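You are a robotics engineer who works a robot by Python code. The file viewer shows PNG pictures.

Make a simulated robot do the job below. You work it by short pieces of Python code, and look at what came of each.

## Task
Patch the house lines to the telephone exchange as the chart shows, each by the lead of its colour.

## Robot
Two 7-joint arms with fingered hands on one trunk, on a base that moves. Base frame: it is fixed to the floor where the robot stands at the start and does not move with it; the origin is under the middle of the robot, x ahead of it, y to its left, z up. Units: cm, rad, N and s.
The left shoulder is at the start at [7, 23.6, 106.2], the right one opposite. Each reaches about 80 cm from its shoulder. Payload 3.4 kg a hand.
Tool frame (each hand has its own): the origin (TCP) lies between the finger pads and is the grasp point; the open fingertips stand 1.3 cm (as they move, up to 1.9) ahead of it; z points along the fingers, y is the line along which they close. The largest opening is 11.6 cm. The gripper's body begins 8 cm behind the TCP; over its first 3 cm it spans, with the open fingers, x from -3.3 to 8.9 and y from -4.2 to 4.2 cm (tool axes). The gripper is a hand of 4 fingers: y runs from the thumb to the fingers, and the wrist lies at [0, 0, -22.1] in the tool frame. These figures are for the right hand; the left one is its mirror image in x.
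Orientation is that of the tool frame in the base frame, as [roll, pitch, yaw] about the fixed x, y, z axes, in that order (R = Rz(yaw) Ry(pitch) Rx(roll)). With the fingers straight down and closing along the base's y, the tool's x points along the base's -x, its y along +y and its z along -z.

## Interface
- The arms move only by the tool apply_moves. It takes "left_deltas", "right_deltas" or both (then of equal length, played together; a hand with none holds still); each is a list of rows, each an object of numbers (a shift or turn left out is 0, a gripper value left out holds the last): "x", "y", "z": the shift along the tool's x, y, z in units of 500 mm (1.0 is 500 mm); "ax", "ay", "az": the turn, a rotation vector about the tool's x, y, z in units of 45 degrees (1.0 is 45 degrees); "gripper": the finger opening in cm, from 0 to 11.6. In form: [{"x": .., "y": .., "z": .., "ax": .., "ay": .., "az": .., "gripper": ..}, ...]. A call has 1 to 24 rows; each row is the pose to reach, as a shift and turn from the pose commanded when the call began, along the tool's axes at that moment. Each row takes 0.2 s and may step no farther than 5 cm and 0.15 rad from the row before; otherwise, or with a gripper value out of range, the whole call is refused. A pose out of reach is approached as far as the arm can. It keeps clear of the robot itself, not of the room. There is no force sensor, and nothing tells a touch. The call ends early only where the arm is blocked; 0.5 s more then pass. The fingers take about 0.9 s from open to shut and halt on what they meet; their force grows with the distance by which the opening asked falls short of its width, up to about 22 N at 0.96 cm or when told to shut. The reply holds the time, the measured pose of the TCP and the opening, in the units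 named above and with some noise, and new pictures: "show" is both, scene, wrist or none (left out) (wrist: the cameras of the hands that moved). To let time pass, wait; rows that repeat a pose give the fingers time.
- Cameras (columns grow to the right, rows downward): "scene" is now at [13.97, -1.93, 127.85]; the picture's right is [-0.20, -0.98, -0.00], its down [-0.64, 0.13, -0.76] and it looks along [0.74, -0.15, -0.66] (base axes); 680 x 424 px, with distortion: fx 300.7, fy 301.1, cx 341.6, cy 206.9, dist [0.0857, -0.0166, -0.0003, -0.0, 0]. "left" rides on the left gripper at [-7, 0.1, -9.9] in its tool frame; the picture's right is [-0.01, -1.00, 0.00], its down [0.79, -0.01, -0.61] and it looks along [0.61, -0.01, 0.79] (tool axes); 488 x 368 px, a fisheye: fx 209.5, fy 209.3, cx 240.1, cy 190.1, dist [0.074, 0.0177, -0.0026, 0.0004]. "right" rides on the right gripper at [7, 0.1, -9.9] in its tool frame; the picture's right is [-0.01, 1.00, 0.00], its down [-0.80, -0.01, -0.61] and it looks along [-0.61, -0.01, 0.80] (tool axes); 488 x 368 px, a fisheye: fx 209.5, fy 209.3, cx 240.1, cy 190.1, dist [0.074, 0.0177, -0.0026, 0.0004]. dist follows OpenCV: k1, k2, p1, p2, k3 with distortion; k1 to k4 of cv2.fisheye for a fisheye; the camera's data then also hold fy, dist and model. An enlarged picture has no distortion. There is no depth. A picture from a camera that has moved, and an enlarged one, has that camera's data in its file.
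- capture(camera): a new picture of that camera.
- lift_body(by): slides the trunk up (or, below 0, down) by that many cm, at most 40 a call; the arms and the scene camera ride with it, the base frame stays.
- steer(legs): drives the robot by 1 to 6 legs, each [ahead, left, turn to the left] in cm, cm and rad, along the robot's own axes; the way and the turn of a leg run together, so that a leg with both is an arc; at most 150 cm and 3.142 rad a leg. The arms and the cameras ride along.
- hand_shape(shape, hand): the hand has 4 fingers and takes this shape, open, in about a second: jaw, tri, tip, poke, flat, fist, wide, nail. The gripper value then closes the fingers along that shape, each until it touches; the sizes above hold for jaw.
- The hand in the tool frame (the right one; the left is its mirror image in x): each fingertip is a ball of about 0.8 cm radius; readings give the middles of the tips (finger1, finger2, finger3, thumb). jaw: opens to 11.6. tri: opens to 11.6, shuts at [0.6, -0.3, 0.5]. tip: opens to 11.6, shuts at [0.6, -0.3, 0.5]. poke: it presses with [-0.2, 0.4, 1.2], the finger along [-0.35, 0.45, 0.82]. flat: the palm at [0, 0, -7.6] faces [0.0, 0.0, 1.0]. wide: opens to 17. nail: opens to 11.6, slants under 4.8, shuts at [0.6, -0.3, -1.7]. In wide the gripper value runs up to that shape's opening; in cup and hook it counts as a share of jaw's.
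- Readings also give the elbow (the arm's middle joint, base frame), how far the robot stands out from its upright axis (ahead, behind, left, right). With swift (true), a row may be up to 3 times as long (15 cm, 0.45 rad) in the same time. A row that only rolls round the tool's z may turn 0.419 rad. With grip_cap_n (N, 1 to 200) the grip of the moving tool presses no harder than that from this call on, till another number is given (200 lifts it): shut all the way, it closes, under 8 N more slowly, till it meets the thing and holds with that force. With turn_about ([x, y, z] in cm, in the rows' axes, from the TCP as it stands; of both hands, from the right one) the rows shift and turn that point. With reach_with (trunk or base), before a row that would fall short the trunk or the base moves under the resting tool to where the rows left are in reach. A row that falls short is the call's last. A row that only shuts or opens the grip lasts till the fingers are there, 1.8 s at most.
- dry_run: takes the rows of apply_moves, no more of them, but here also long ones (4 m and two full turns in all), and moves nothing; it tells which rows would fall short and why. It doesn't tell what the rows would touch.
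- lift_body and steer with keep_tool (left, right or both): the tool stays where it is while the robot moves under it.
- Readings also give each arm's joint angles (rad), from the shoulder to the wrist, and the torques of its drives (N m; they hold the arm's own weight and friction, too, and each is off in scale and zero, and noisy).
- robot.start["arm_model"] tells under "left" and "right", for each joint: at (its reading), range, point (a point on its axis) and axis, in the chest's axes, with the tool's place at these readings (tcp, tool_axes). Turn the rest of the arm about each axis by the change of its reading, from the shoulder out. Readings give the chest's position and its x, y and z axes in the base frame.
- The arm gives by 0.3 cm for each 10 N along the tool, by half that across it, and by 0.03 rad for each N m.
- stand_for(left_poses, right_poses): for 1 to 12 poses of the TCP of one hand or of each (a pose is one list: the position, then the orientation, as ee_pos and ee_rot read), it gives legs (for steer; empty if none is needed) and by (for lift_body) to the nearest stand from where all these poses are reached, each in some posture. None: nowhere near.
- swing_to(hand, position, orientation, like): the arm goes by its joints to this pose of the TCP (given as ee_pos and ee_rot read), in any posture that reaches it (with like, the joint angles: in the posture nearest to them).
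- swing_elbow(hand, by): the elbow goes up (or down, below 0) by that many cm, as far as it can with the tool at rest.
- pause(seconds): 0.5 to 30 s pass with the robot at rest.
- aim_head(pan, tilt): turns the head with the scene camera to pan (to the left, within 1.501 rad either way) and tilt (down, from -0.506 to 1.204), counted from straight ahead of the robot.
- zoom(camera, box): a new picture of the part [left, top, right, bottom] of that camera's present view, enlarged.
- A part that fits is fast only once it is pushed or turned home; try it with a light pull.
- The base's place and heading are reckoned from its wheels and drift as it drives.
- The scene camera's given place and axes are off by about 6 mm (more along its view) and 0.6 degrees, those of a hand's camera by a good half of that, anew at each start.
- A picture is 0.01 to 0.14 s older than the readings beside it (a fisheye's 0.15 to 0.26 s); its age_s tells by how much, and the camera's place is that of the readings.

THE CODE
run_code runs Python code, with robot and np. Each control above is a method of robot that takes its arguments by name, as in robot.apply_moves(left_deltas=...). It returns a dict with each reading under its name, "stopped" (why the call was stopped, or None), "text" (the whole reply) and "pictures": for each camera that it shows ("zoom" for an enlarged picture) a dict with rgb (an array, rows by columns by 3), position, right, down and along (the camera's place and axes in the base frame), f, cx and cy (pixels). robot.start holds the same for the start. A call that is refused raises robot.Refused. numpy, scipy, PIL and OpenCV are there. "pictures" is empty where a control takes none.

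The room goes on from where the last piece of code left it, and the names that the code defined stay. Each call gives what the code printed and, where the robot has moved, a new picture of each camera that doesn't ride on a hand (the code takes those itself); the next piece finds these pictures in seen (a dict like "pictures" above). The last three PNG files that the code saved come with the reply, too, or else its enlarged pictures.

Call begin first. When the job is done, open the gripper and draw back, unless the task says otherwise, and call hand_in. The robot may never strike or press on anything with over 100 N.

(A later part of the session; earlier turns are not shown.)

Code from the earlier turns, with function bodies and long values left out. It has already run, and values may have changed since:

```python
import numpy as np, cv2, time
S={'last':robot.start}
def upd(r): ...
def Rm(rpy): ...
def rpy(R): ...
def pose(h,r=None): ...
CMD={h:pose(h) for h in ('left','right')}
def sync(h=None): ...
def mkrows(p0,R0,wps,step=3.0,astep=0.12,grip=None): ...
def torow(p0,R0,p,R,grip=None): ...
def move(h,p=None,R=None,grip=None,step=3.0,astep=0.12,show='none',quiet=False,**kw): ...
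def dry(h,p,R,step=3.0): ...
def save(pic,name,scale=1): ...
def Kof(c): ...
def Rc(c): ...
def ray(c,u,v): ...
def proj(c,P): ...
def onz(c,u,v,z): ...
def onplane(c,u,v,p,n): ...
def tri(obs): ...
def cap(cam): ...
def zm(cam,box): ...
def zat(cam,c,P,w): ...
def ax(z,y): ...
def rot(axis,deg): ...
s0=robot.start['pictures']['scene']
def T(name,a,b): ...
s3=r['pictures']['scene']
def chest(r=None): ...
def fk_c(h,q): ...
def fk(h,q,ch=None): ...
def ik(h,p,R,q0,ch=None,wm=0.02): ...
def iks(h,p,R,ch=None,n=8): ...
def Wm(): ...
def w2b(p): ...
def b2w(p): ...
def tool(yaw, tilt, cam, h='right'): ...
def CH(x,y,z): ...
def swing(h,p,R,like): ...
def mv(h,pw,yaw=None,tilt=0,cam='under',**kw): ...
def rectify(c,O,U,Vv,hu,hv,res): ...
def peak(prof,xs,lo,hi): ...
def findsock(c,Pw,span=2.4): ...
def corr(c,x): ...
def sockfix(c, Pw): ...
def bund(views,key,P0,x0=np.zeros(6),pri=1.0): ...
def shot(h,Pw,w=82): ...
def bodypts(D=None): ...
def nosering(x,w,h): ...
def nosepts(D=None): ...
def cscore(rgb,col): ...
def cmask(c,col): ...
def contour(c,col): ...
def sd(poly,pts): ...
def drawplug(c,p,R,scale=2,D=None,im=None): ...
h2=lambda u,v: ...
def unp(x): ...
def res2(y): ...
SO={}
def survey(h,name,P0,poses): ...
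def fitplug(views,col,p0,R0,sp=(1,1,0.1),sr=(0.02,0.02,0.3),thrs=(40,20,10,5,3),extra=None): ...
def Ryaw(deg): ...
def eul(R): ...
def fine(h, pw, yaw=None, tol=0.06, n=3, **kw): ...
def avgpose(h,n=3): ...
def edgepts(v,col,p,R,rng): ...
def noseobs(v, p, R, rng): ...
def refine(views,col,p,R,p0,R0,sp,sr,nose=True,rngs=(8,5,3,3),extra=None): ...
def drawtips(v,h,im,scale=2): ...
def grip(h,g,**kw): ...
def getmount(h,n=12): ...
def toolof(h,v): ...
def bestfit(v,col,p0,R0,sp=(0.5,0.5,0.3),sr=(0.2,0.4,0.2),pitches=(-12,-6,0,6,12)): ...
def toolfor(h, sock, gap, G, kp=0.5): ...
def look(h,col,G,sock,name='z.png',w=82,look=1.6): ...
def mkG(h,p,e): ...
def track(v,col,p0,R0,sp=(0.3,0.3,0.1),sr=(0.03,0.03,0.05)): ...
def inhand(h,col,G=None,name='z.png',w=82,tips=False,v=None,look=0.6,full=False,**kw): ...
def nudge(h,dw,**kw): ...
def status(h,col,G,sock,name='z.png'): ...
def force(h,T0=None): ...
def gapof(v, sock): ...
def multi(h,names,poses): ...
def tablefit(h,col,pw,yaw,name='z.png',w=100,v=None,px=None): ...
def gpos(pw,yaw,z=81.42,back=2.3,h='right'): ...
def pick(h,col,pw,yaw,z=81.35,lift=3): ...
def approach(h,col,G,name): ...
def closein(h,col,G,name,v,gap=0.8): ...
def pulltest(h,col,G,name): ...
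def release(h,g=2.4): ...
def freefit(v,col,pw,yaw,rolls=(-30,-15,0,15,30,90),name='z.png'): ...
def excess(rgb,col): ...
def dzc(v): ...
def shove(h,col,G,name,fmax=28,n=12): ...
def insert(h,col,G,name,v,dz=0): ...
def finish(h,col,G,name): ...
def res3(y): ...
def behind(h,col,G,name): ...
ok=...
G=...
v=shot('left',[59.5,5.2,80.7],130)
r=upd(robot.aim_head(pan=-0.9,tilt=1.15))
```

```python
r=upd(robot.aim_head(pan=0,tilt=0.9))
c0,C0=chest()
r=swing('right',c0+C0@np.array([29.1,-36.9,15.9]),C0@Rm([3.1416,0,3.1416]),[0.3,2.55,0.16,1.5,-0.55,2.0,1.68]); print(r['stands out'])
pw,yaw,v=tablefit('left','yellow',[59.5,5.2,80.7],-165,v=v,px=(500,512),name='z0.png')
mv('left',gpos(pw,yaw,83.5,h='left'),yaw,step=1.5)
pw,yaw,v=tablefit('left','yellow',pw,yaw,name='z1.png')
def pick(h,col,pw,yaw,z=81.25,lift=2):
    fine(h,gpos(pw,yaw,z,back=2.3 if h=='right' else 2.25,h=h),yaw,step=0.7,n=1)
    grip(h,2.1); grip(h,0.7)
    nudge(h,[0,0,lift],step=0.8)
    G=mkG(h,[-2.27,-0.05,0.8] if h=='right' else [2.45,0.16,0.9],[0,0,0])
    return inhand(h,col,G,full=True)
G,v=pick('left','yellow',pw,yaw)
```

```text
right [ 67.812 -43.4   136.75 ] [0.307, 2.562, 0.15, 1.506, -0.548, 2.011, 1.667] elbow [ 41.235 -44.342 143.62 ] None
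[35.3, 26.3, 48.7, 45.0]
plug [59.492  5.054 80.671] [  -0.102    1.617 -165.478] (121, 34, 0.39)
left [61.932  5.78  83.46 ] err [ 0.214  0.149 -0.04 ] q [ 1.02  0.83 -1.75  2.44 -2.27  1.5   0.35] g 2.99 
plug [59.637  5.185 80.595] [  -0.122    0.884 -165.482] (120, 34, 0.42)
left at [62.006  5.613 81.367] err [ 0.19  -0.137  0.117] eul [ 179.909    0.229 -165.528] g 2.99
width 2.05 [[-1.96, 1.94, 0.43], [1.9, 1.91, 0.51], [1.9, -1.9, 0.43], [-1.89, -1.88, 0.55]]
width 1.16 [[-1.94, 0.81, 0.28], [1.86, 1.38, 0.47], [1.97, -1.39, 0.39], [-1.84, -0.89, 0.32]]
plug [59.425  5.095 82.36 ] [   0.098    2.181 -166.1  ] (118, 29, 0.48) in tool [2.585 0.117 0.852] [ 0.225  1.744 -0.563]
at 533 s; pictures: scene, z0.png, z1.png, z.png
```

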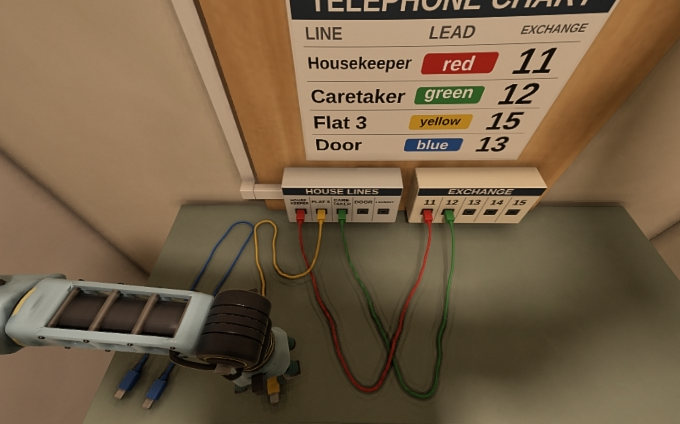

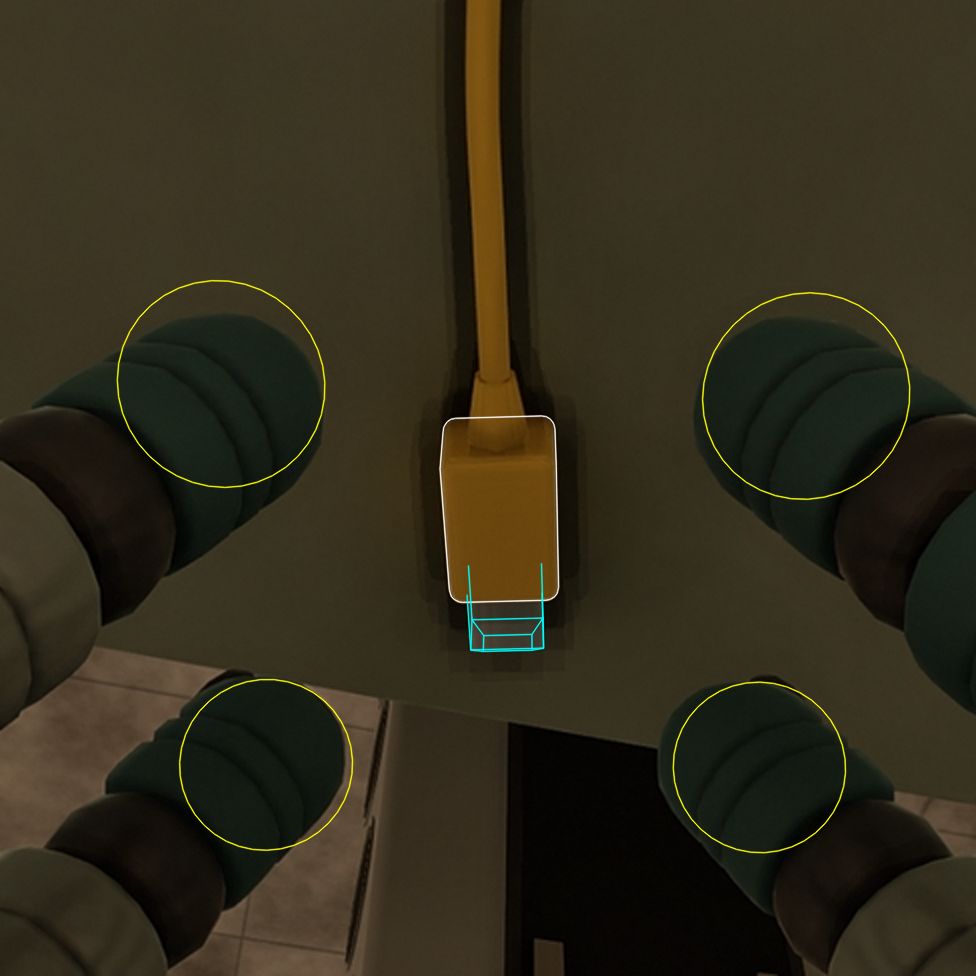

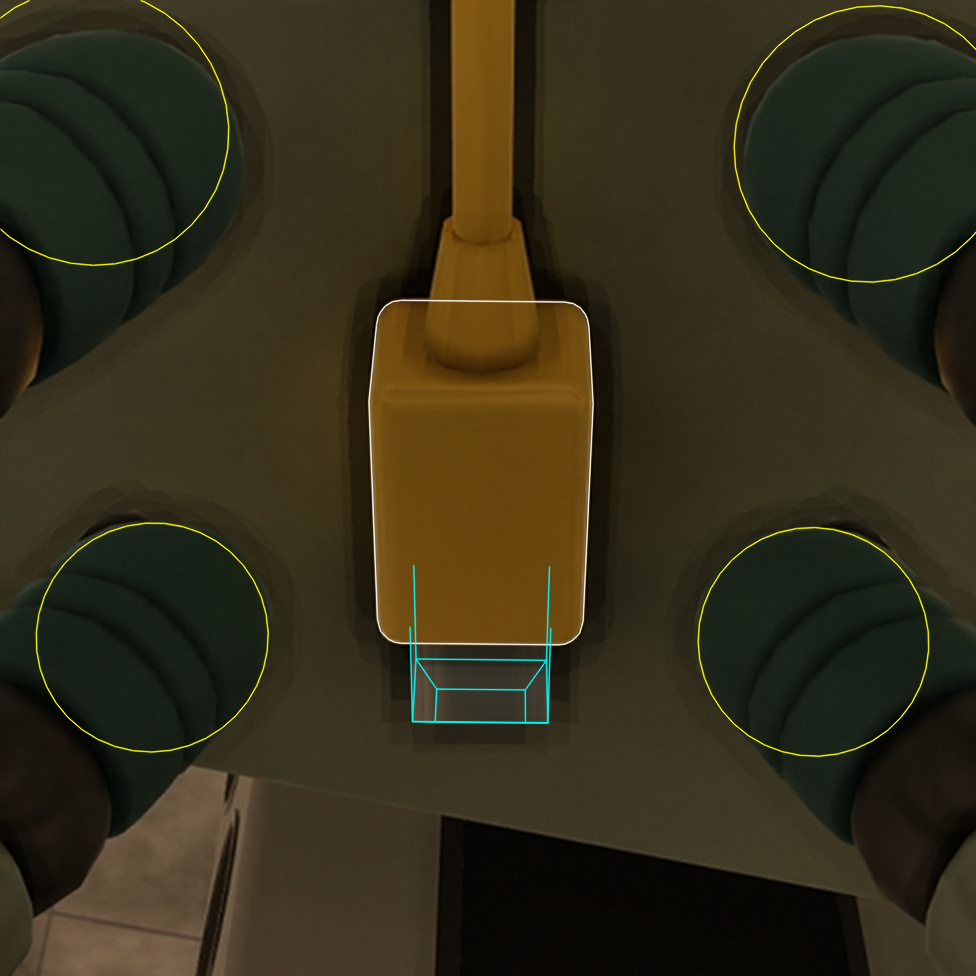

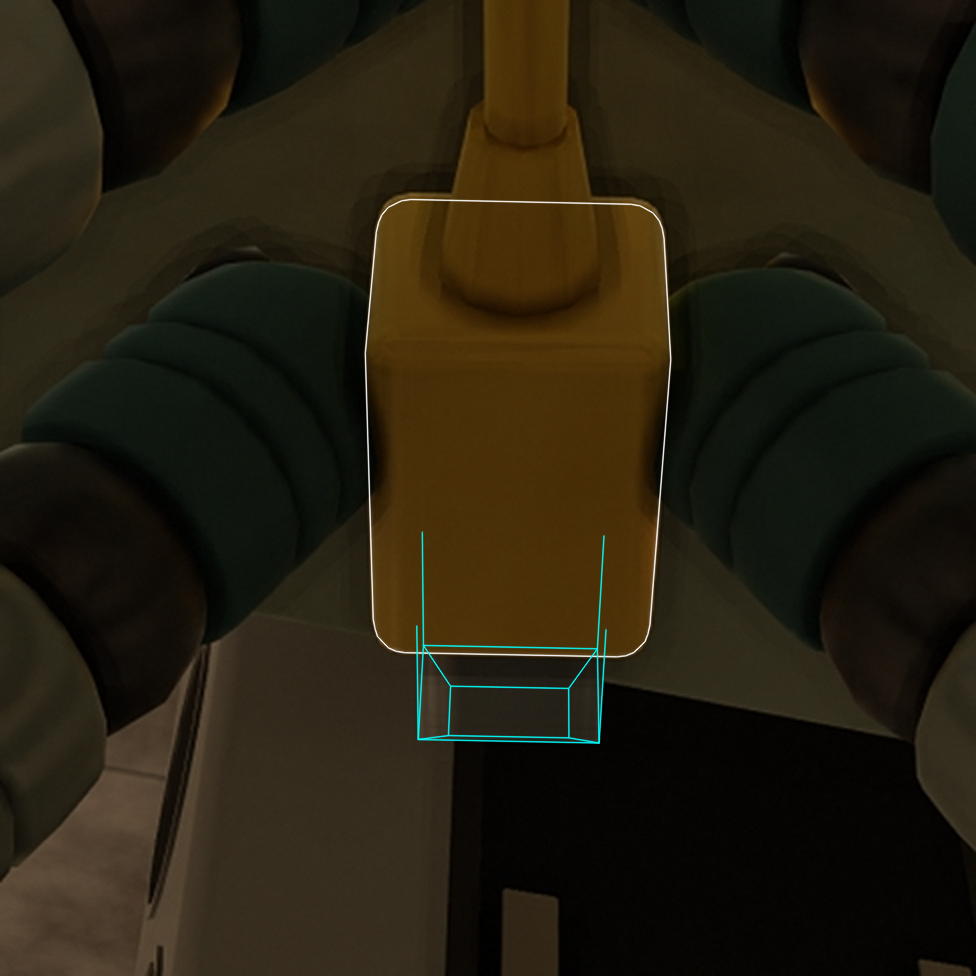

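```python
mv('left',[64,0,92],-140,step=1.5,astep=0.1)
mv('left',[65,-6,94],-115,step=1.5,astep=0.1); save(cap('scene'),'a.png')
def drive(legs):
    r=upd(robot.steer(legs=legs)); sync(); print('stopped',r['stopped'],'base',b2w(chest()[0]),r['robot x, y, heading'],r['stands out'],'left',b2w(pose('left')[0])); return r
r=drive([[0,-15,0]]); print(force('left'))
save(cap('left'),'l.png',1.5)
```

```text
left [64.081 -0.077 91.93 ] err [ 0.081 -0.077 -0.07 ] q [ 1.1   0.57 -1.48  2.4  -1.96  1.75  0.9 ] g 0.77 
left [65.144 -6.121 94.13 ] err [ 0.144 -0.121  0.13 ] q [ 1.21  0.33 -1.49  2.22 -1.87  1.74  1.41] g 0.65 
stopped None base [ 38.428 -21.346 121.01 ] [36.0, -24.58, -0.096] [39.1, 26.3, 35.8, 45.1] left [ 65.066 -21.122  94.01 ]
[ 0.128 -0.223]
at 544 s; pictures: scene, a.png, l.png
```

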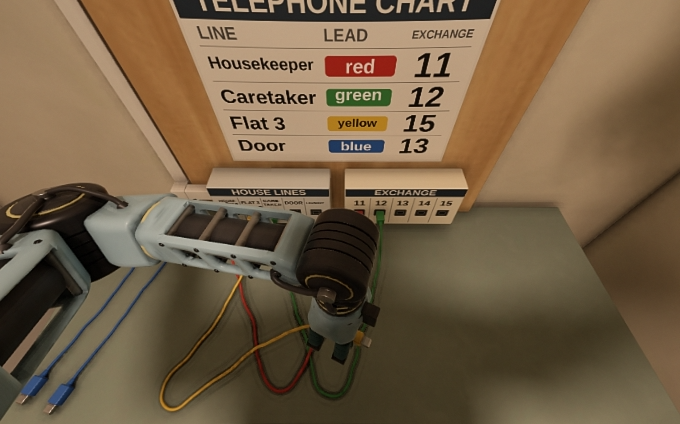

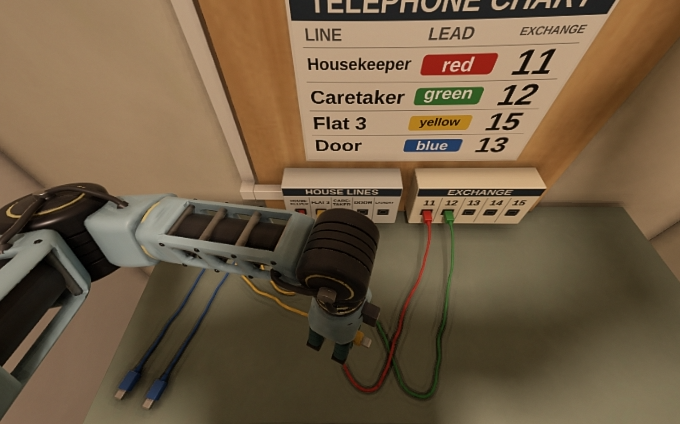

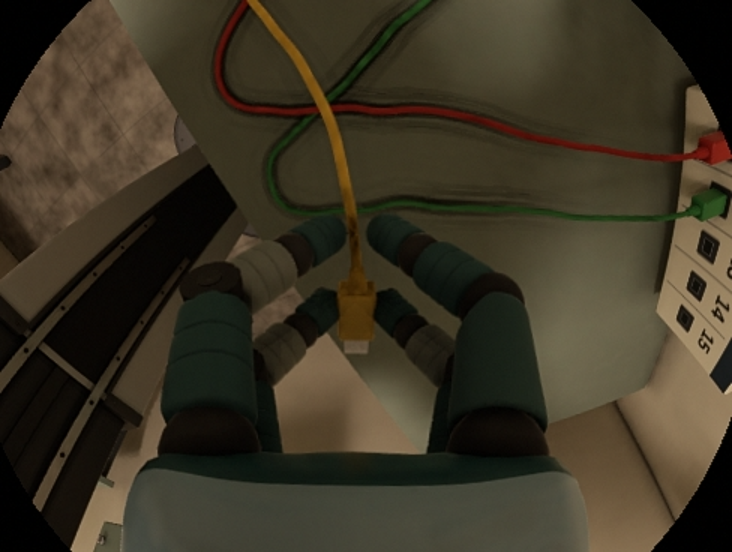

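```python
mv('left',[72,-21,94],-70,step=1.5,astep=0.1)
r=drive([[0,-15.5,0]]); print(force('left'))
mv('left',[80,-42,92],-25,step=1.5,astep=0.1)
P15=np.array([91.7,-43.6,87.5])
def survey2(h,name,P0,poses):
    obs=[]
    for pw_,yaw_ in poses:
        mv(h,pw_,yaw_,step=1.5); u=shot(h,P0,100)
        f=sockfix(u,P0); print('   ',b2w(f['C']),round(f['w'],3),round(f['h'],3),round(f['sc'],2))
        if f['sc']>0.7 and abs(f['w']-1.36)<0.08 and abs(f['h']-0.975)<0.06: obs.append((u,*f['uv'])); P0=b2w(f['C'])
    P,e=tri(obs); print(name,b2w(P),e); return b2w(P),u
Pn,u=survey2('left','15',P15,[([84,-43.5,89],0),([83,-43.5,91],0),([83,-40,90],-15)])
save(u,'z.png',1.5); save(u['full'],'l.png',1.5)
```

```text
left [ 71.921 -20.934  93.97 ] err [-0.079  0.066 -0.03 ] q [ 1.22  0.36 -1.43  2.02 -1.86  1.72  1.96] g 0.66 
stopped None base [ 38.647 -37.212 121.06 ] [34.43, -40.36, -0.096] [40.2, 26.3, 35.9, 45.2] left [ 71.997 -36.573  93.83 ]
[-0.186 -0.083]
left [ 80.128 -41.946  92.07 ] err [0.128 0.054 0.07 ] q [ 1.2   0.11 -1.38  1.54 -1.94  1.7   2.5 ] g 0.66 
left [ 84.193 -43.512  89.01 ] err [ 0.193 -0.012  0.01 ] q [ 1.17  0.   -1.37  1.27 -2.02  1.62  2.78] g 0.66 
    [ 91.7   -43.907  87.524] 1.353 0.973 0.88
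left [ 83.249 -43.615  91.03 ] err [ 0.249 -0.115  0.03 ] q [ 1.18  0.02 -1.35  1.34 -2.    1.67  2.82] g 0.66 
    [ 91.7   -43.766  87.652] 1.285 0.928 0.45
left [ 83.2   -40.093  90.15 ] err [ 0.2   -0.093  0.15 ] q [ 1.18  0.14 -1.38  1.46 -1.97  1.65  2.56] g 0.66 
    [ 91.7   -43.76   87.331] 1.354 0.973 0.91
15 [ 92.154 -43.909  87.068] [0.08, 0.08]
at 559 s; pictures: scene, z.png, l.png
```

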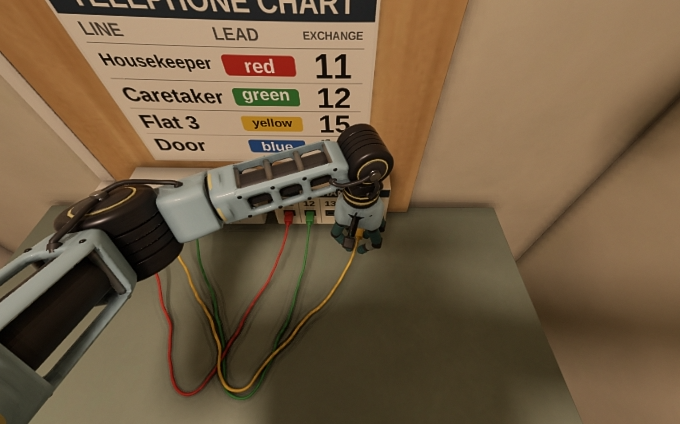

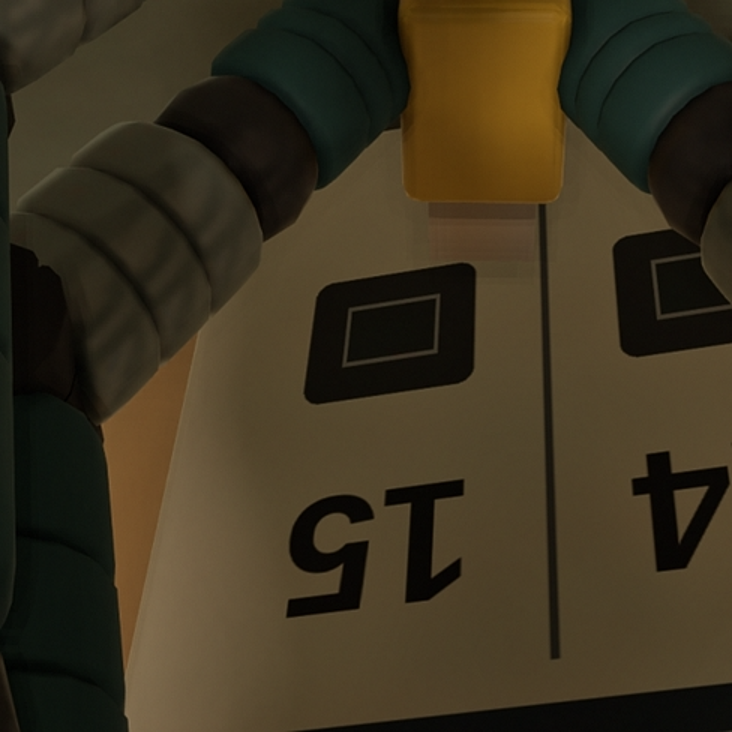

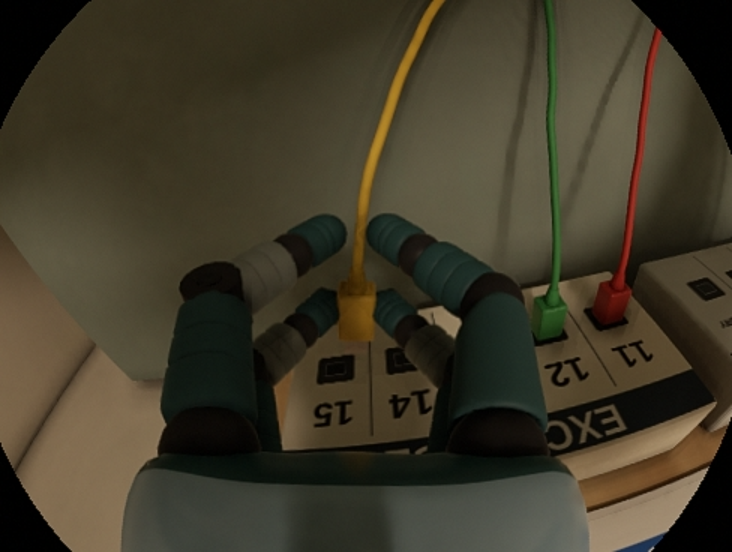

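```python
SO['15']=np.array([91.7,-43.85,87.47])
G,v=approach('left','yellow',G,'15')
G,v=closein('left','yellow',G,'15',v); print(force('left'),S['last']['left_joint angles'])
```

```text
plug [ 85.197 -43.8    87.68 ] [-0.257 -4.453  0.112] (105, 30, 0.43) in tool [2.61  0.15  0.905] [ 0.194 -3.859 -0.388]
plug [ 87.465 -43.866  87.509] [-0.213 -2.107 -0.098] (108, 32, 0.44) in tool [2.63  0.157 0.931] [ 0.197 -3.838 -0.461]
tip [ 90.063 -43.871  87.605] socket here [ 91.7   -43.891  87.529] w,h,score 1.341 0.965 0.87 tip-socket [-1.637  0.02   0.076]
plug [ 88.183 -43.772  87.498] [-0.137 -2.254 -0.013] (108, 33, 0.44) in tool [2.62  0.151 0.914] [ 0.222 -3.973 -0.412]
tip [ 90.781 -43.773  87.6  ] socket here [ 91.7   -43.76   87.451] w,h,score 1.349 1.023 0.66 tip-socket [-0.919 -0.013  0.149]
[-0.044 -0.222] [1.176, -0.045, -1.361, 1.131, -1.997, 1.602, 2.704]
at 564 s; pictures: scene, z0.png, z1.png, z.png
```

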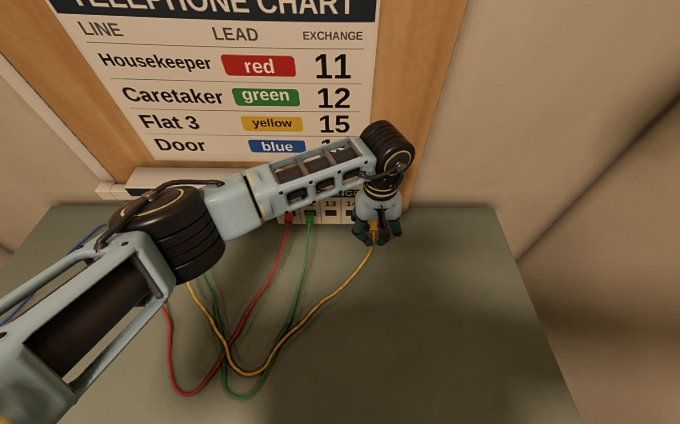

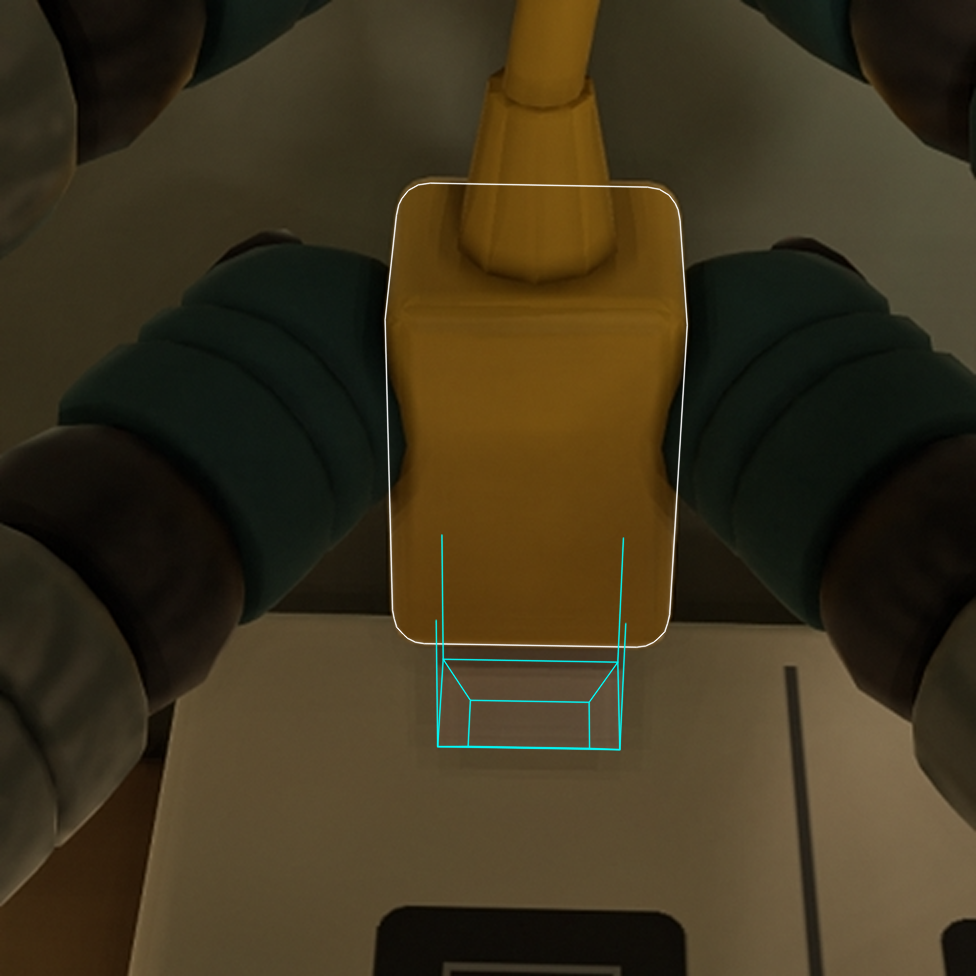

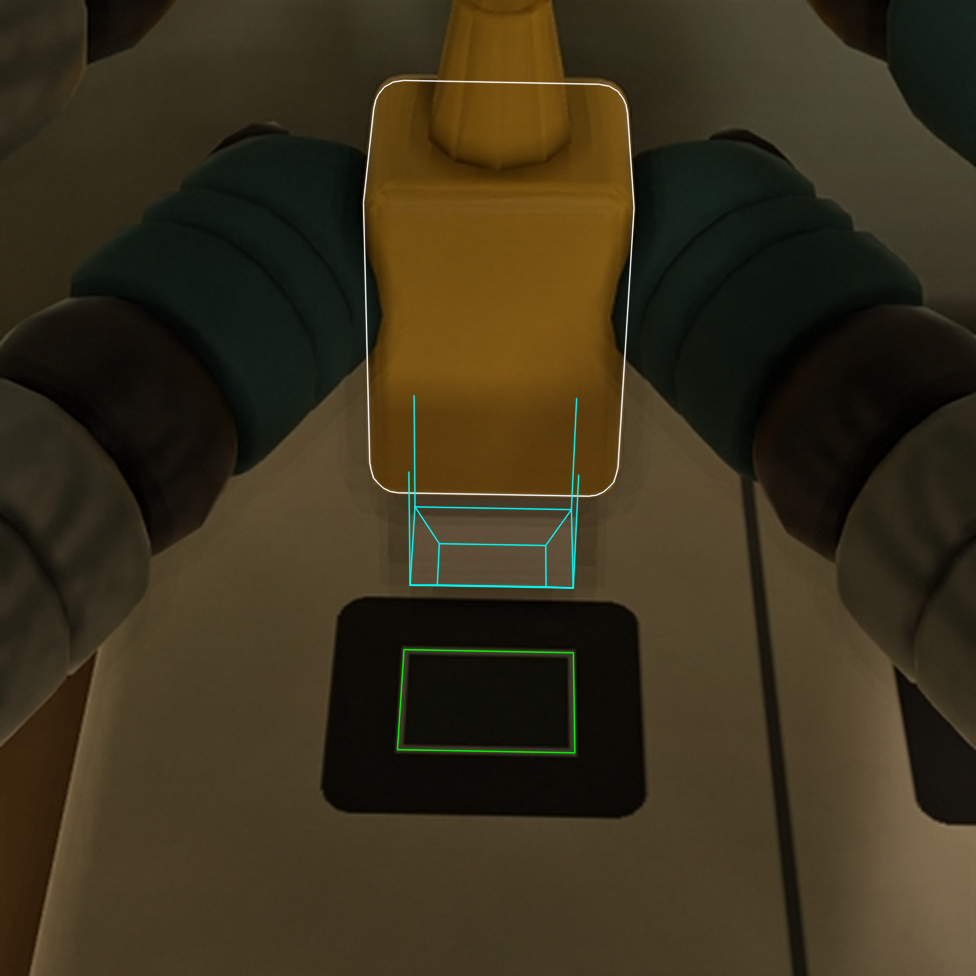

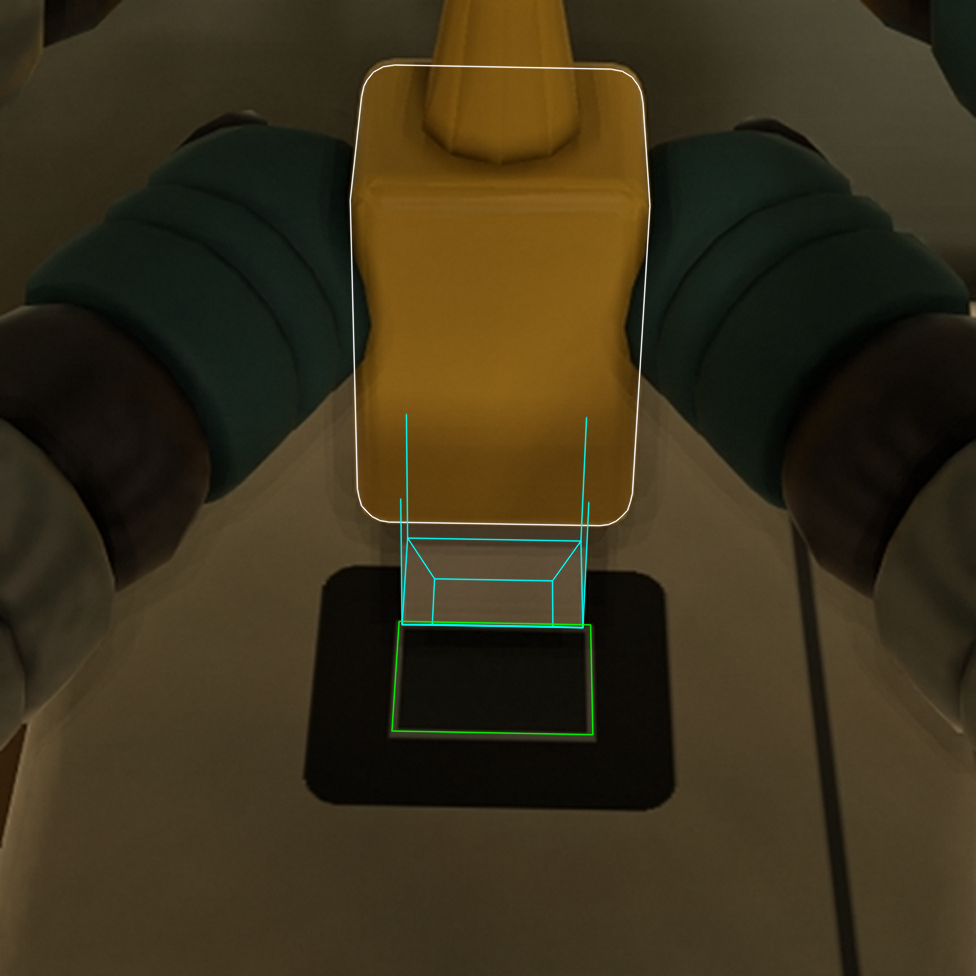

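```python
G,v,ok=insert('left','yellow',G,'15',v,dz=0.06); print(ok)
if not ok and v.get('gap',9)<0.6: G,v,ok=finish('left','yellow',G,'15')
if ok: G,v,g=pulltest('left','yellow',G,'15')
```

```text
F0 [-0.044 -0.222]
0.5 in [0.82  0.028]
plug [ 89.876 -43.876  87.325] [-0.086 -2.303 -0.205] (107, 15, 0.45) in tool [2.607 0.155 0.964] [ 0.28  -4.168 -0.478]
   F [ 3.18  -0.199] gap 0.899
plug [ 90.007 -43.803  87.33 ] [-0.078 -2.275 -0.167] (108, 8, 0.47) in tool [2.61  0.154 0.974] [ 0.273 -4.23  -0.473]
   F [3.11  0.051] gap 0.629
plug [ 90.227 -43.826  87.331] [-0.055 -5.09   0.191] (108, 23, 0.49) in tool [2.604 0.147 1.015] [ 0.238 -7.038 -0.18 ]
   F [ 5.701 -0.508] gap 0.461
plug [ 90.164 -43.918  87.192] [ 0.02  -2.171  0.248] (109, 20, 0.43) in tool [2.578 0.143 0.992] [ 0.266 -4.2    0.026]
   F [ 8.146 -0.861] gap 0.411
plug [ 90.385 -43.942  87.342] [0.007 0.72  0.561] (106, 18, 0.45) in tool [2.543 0.141 0.968] [ 0.247 -1.408  0.296]
   F [11.286 -1.445] gap 0.378
plug [ 90.31  -43.878  87.302] [0.119 2.357 0.705] (106, 16, 0.49) in tool [2.522 0.139 0.939] [0.376 0.232 0.379]
   F [12.767 -1.281] gap 0.363
plug [ 90.719 -43.898  87.37 ] [-0.08   0.5    0.495] (105, 0, 0.42) in tool [2.538 0.142 0.946] [ 0.193 -1.531  0.116]
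   F [ 8.985 -0.973] gap 0.01
plug [ 90.766 -43.871  87.359] [-0.275 -0.336 -0.007] (106, 0, 0.42) in tool [2.51  0.141 0.949] [ 0.055 -2.418 -0.361]
   F [13.176 -1.69 ] gap -0.006
True
plug [ 90.761 -43.884  87.295] [-0.185 -1.22  -0.196] (106, 0, 0.43) in tool [2.638 0.155 0.956] [ 0.151 -2.945 -0.494]
pull [-4.891  0.382] gap -0.008
rest [ 1.901 -0.391]
at 582 s; pictures: scene, z.png
```

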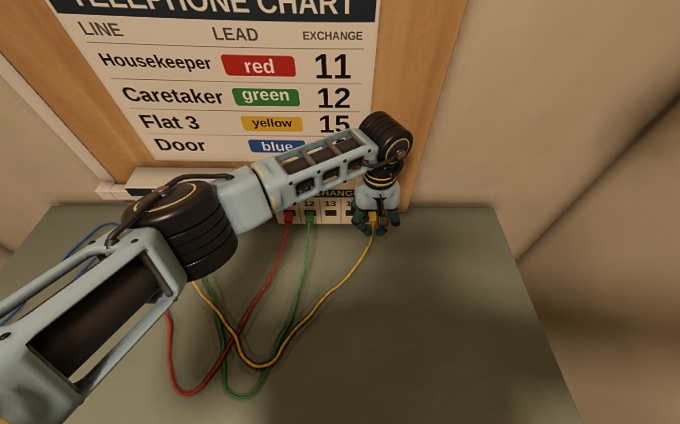

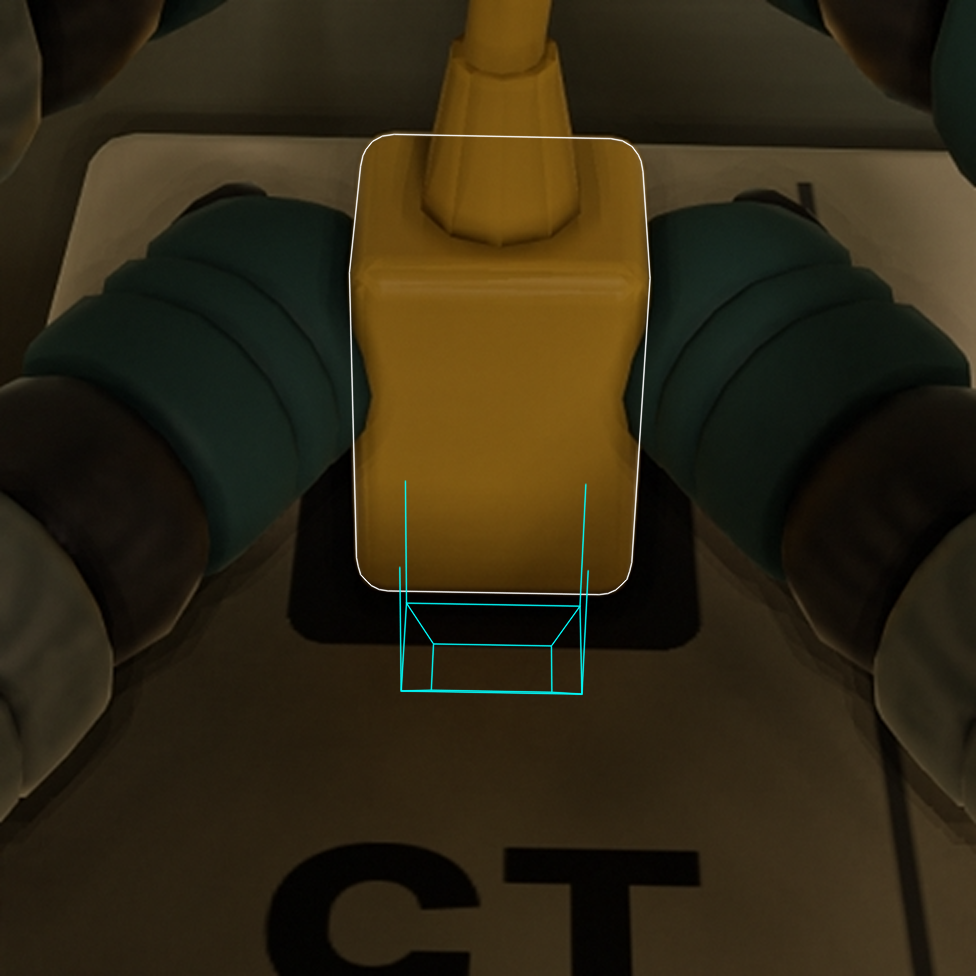

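```python
release('left',2.8)
v=shot('left',SO['15'],150); save(v,'z0.png',1.2)
mv('left',[76,-30,100],-50,grip=3.0)
r=drive([[0,23,0]])
mv('left',[72,10,96],-130)
mv('left',[65,23,88],-195); print(b2w(S['last']['left_elbow']),S['last']['stands out'])
v=shot('left',[60,26,80.7],150); save(v,'z.png',2); save(v['full'],'l.png',1.5)
```

```text
width 2.57 [[-1.93, 2.18, 0.46], [1.95, 1.31, 0.22], [1.9, -1.52, 0.26], [-1.87, -2.22, 0.51]]
[[-1.93, 2.18, 0.46], [1.94, 1.89, 0.39], [1.91, -1.72, 0.39], [-1.87, -2.22, 0.51]]
left [ 76.065 -29.868 100.32 ] err [0.065 0.132 0.32 ] q [ 1.35  0.57 -1.31  2.06 -1.68  1.78  2.15] g 2.94 
stopped None base [ 38.549 -13.767 121.22 ] [37.22, -17.86, -0.093] [44.1, 26.3, 42.4, 45.2] left [ 76.137  -7.019 100.11 ]
left [71.848 10.161 96.14 ] err [-0.152  0.161  0.14 ] q [ 1.2   1.31 -1.31  2.4  -1.7   1.57  0.38] g 2.94 
left [64.833 23.111 87.99 ] err [-0.167  0.111 -0.01 ] q [ 0.96  1.86 -1.47  2.43 -1.85  1.13 -1.2 ] g 2.93 
[ 41.465  36.909 123.94 ] [36.0, 26.3, 57.1, 44.8]
at 599 s; pictures: scene, z0.png, z.png, l.png
```

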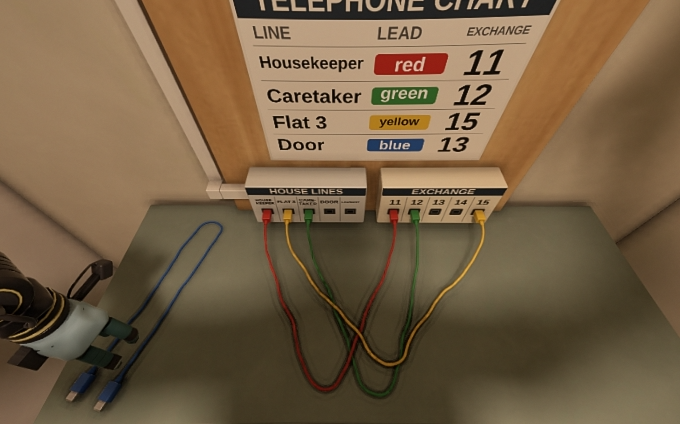

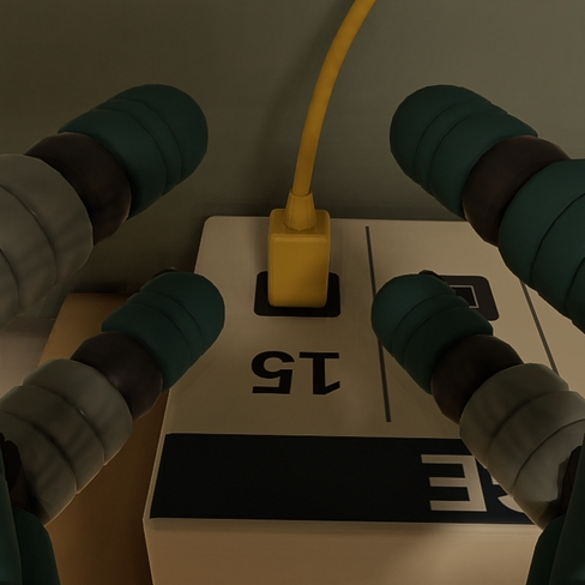

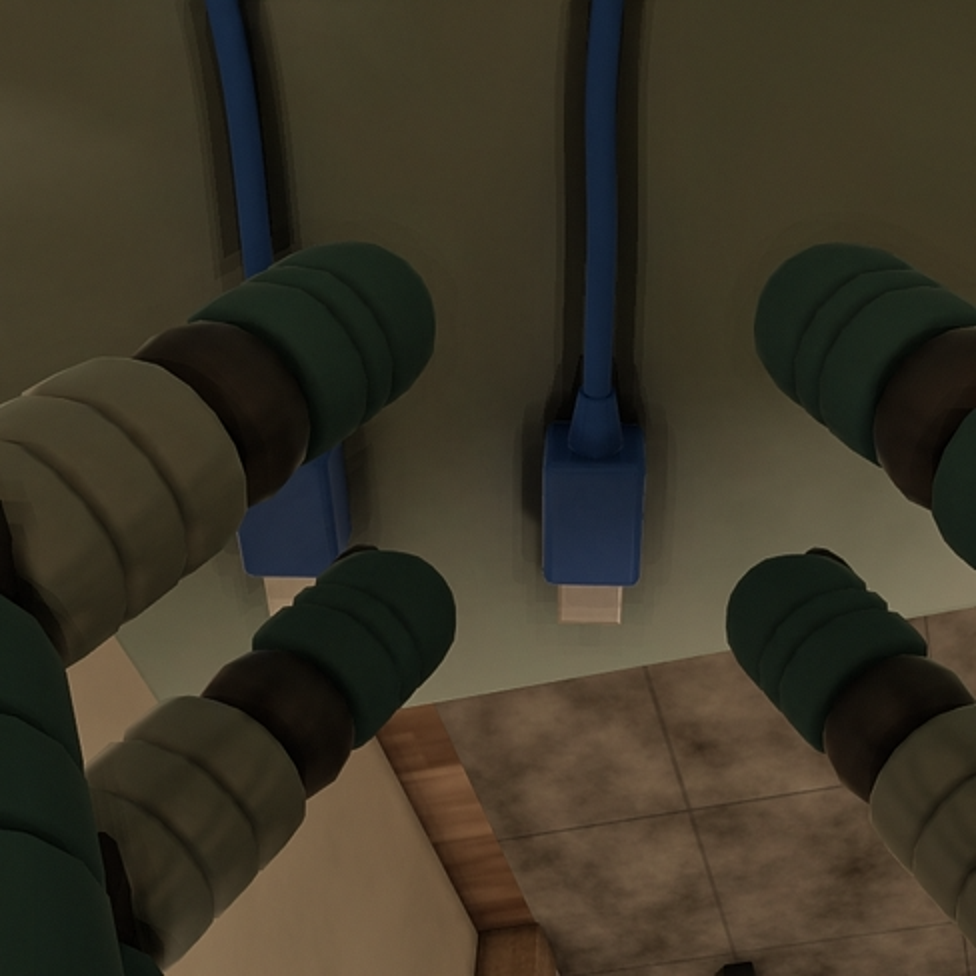

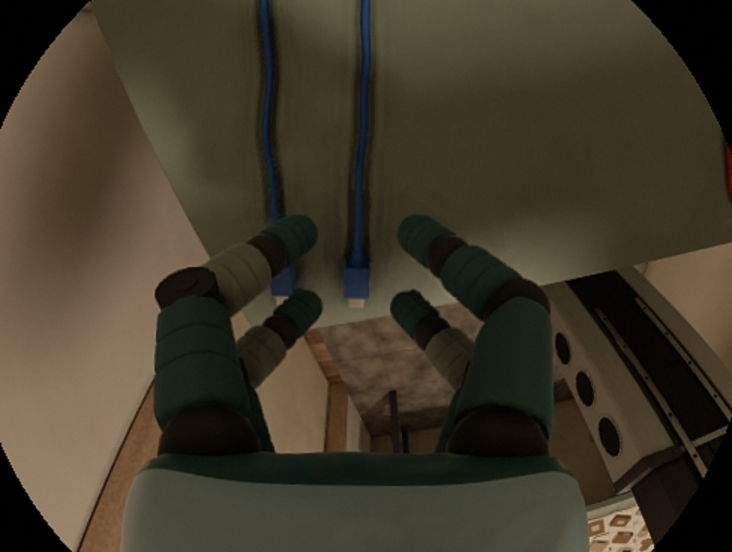

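```python
pwb,yawb,v=tablefit('left','blue',[59,24,80.7],165,v=v,px=(594,503),name='z0.png')
mv('left',[72,10,96],-110); mv('left',[80,-8,97],-20,grip=5)
multi('left',{'DO':[91.95,-11.1,87.5]},[([85,-11,98],0),([86,-11,92],0),([80,-11,93],0),([84,-6,93],-30)])
mv('left',[72,10,96],-110,grip=3.0); mv('left',gpos(pwb,yawb,88,h='left'),yawb)
mv('left',gpos(pwb,yawb,83.5,h='left'),yawb,step=1.5)
pw,yaw,v=tablefit('left','blue',pwb,yawb,name='z1.png')
G,v=pick('left','blue',pw,yaw)
```

```text
plug [59.523 24.549 80.687] [ -0.058   1.754 163.97 ] (121, 32, 0.42)
left [71.919 10.148 96.06 ] err [-0.081  0.148  0.06 ] q [ 1.2   1.3  -1.28  2.4  -1.69  1.6   0.74] g 2.93 
left [79.973 -7.804 97.08 ] err [-0.027  0.196  0.08 ] q [ 1.25  0.49 -1.28  1.88 -1.8   1.79  2.55] g 4.92 
left [ 84.901 -10.882  98.27 ] err [-0.099  0.118  0.27 ] q [ 1.3   0.32 -1.26  1.6  -1.83  1.79  2.78] g 4.92 
   DO [ 91.95  -11.117  87.867] 1.335 0.964
left [ 86.    -10.813  92.16 ] err [-0.     0.187  0.16 ] q [ 1.22  0.31 -1.33  1.52 -1.91  1.68  2.72] g 4.92 
   DO [ 91.95  -11.181  87.675] 1.34 0.965
left [ 79.976 -10.969  93.16 ] err [-0.024  0.031  0.16 ] q [ 1.19  0.39 -1.33  1.8  -1.9   1.73  2.91] g 4.92 
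   DO [ 91.95  -11.167  87.442] 1.352 0.973
left [83.857 -5.83  93.16 ] err [-0.143  0.17   0.16 ] q [ 1.23  0.52 -1.34  1.74 -1.85  1.68  2.22] g 4.92 
   DO [ 91.95  -11.248  87.466] 1.356 0.971
DO [ 92.057 -11.183  87.48 ] [0.15, 0.05, 0.1, 0.12]
left [71.993 10.216 96.16 ] err [-0.007  0.216  0.16 ] q [ 1.2   1.31 -1.29  2.4  -1.69  1.58  0.73] g 2.93 
left [65.456 19.264 90.75 ] err [ 3.723 -4.65   2.75 ] q [ 1.09  1.79 -1.48  2.51 -1.82  1.26 -0.57] g 2.93 SHORT
left [65.343 19.393 86.35 ] err [ 3.61 -4.52  2.85] q [ 1.    1.71 -1.56  2.44 -1.96  1.16 -0.52] g 2.93 
plug [59.592 24.48  80.727] [  0.022   0.657 163.058] (39, 17, 0.52)
left at [65.417 19.22  84.15 ] err [ 3.673 -4.605  2.9  ] eul [-179.737   -0.458 -166.96 ] g 2.93
width 2.15 [[-1.96, 1.89, 0.5], [1.89, 1.88, 0.54], [1.92, -1.84, 0.49], [-1.99, -1.87, 0.42]]
width 0.73 [[-1.89, 1.15, 0.45], [1.89, 1.06, 0.43], [1.97, -1.11, 0.36], [-1.84, -0.99, 0.39]]
Traceback (most recent call last):
  File "code72", line 7, in <module>
    G,v=pick('left','blue',pw,yaw)
        ~~~~^^^^^^^^^^^^^^^^^^^^^^
  File "code66", line 12, in pick
    return inhand(h,col,G,full=True)
  File "code27", line 9, in inhand
    p,R,n=(bestfit if full else track)(v,col,p0,R0,**kw)
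          ~~~~~~~~~~~~~~~~~~~~~~~~~~~~^^^^^^^^^^^^^^^^^^
ValueError: need at least one array to concatenate
at 629 s; pictures: scene, z0.png, z1.png
```

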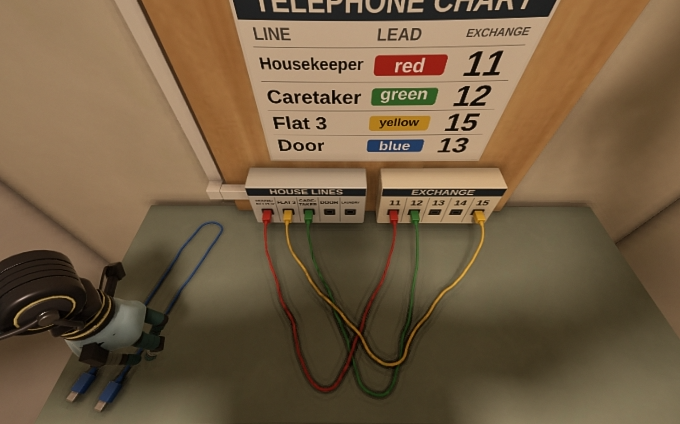

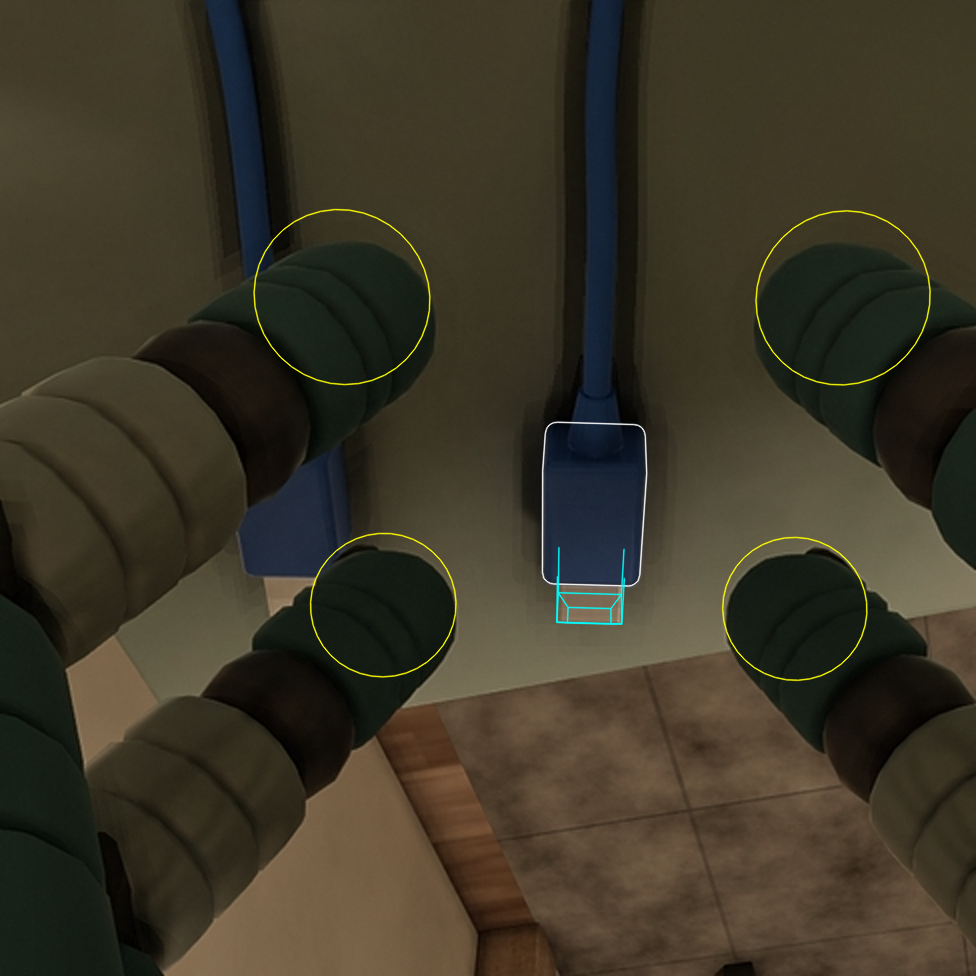

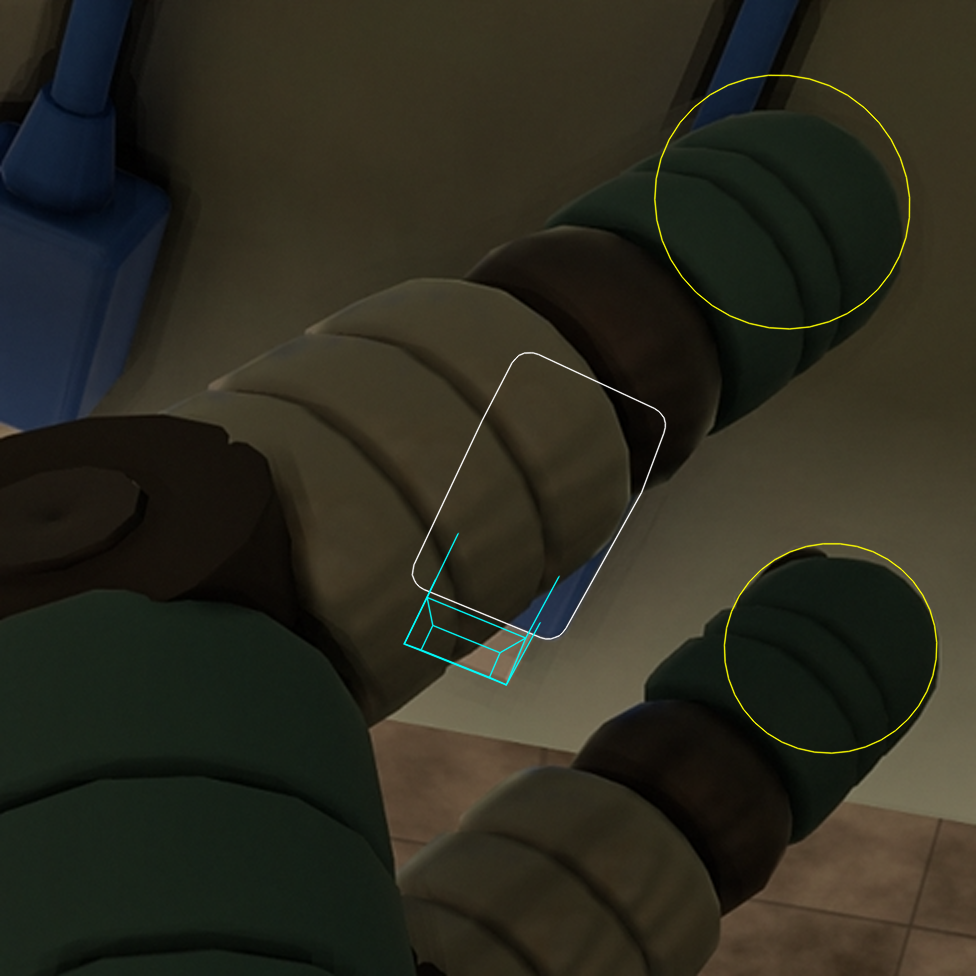

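```python
_move=move
def move(h,*a,**k):
    r=_move(h,*a,**k)
    if 'out of reach' in r['text'] or r['stopped']:
        sync(h); raise RuntimeError('short/stopped: '+str(r['stopped'])+str([l for l in r['text'].split('\n') if 'reach' in l]))
    return r
upd(robot.pause(seconds=0.5)); sync()
grip('left',3.0)
mv('left',[66,23,85],-195,step=1.5)
mv('left',gpos(pwb,yawb,83.5,h='left'),yawb,step=1.5)
pw,yaw,v=tablefit('left','blue',pwb,yawb,name='z1.png')
```

```text
width 3.06 [[-1.86, 2.3, 0.37], [1.89, 2.4, 0.31], [1.91, -2.33, 0.45], [-1.89, -2.29, 0.48]]
left [65.877 23.225 84.94 ] err [-0.123  0.225 -0.06 ] q [ 0.93  1.76 -1.53  2.34 -1.93  1.08 -1.16] g 3.06 
left [61.587 23.924 83.53 ] err [-0.146  0.011  0.03 ] q [ 0.93  1.87 -1.68  2.4  -2.04  0.96 -1.18] g 3.06 
plug [59.608 24.568 80.607] [ -0.074   0.901 164.015] (121, 33, 0.44)
at 635 s; pictures: scene, z1.png
```

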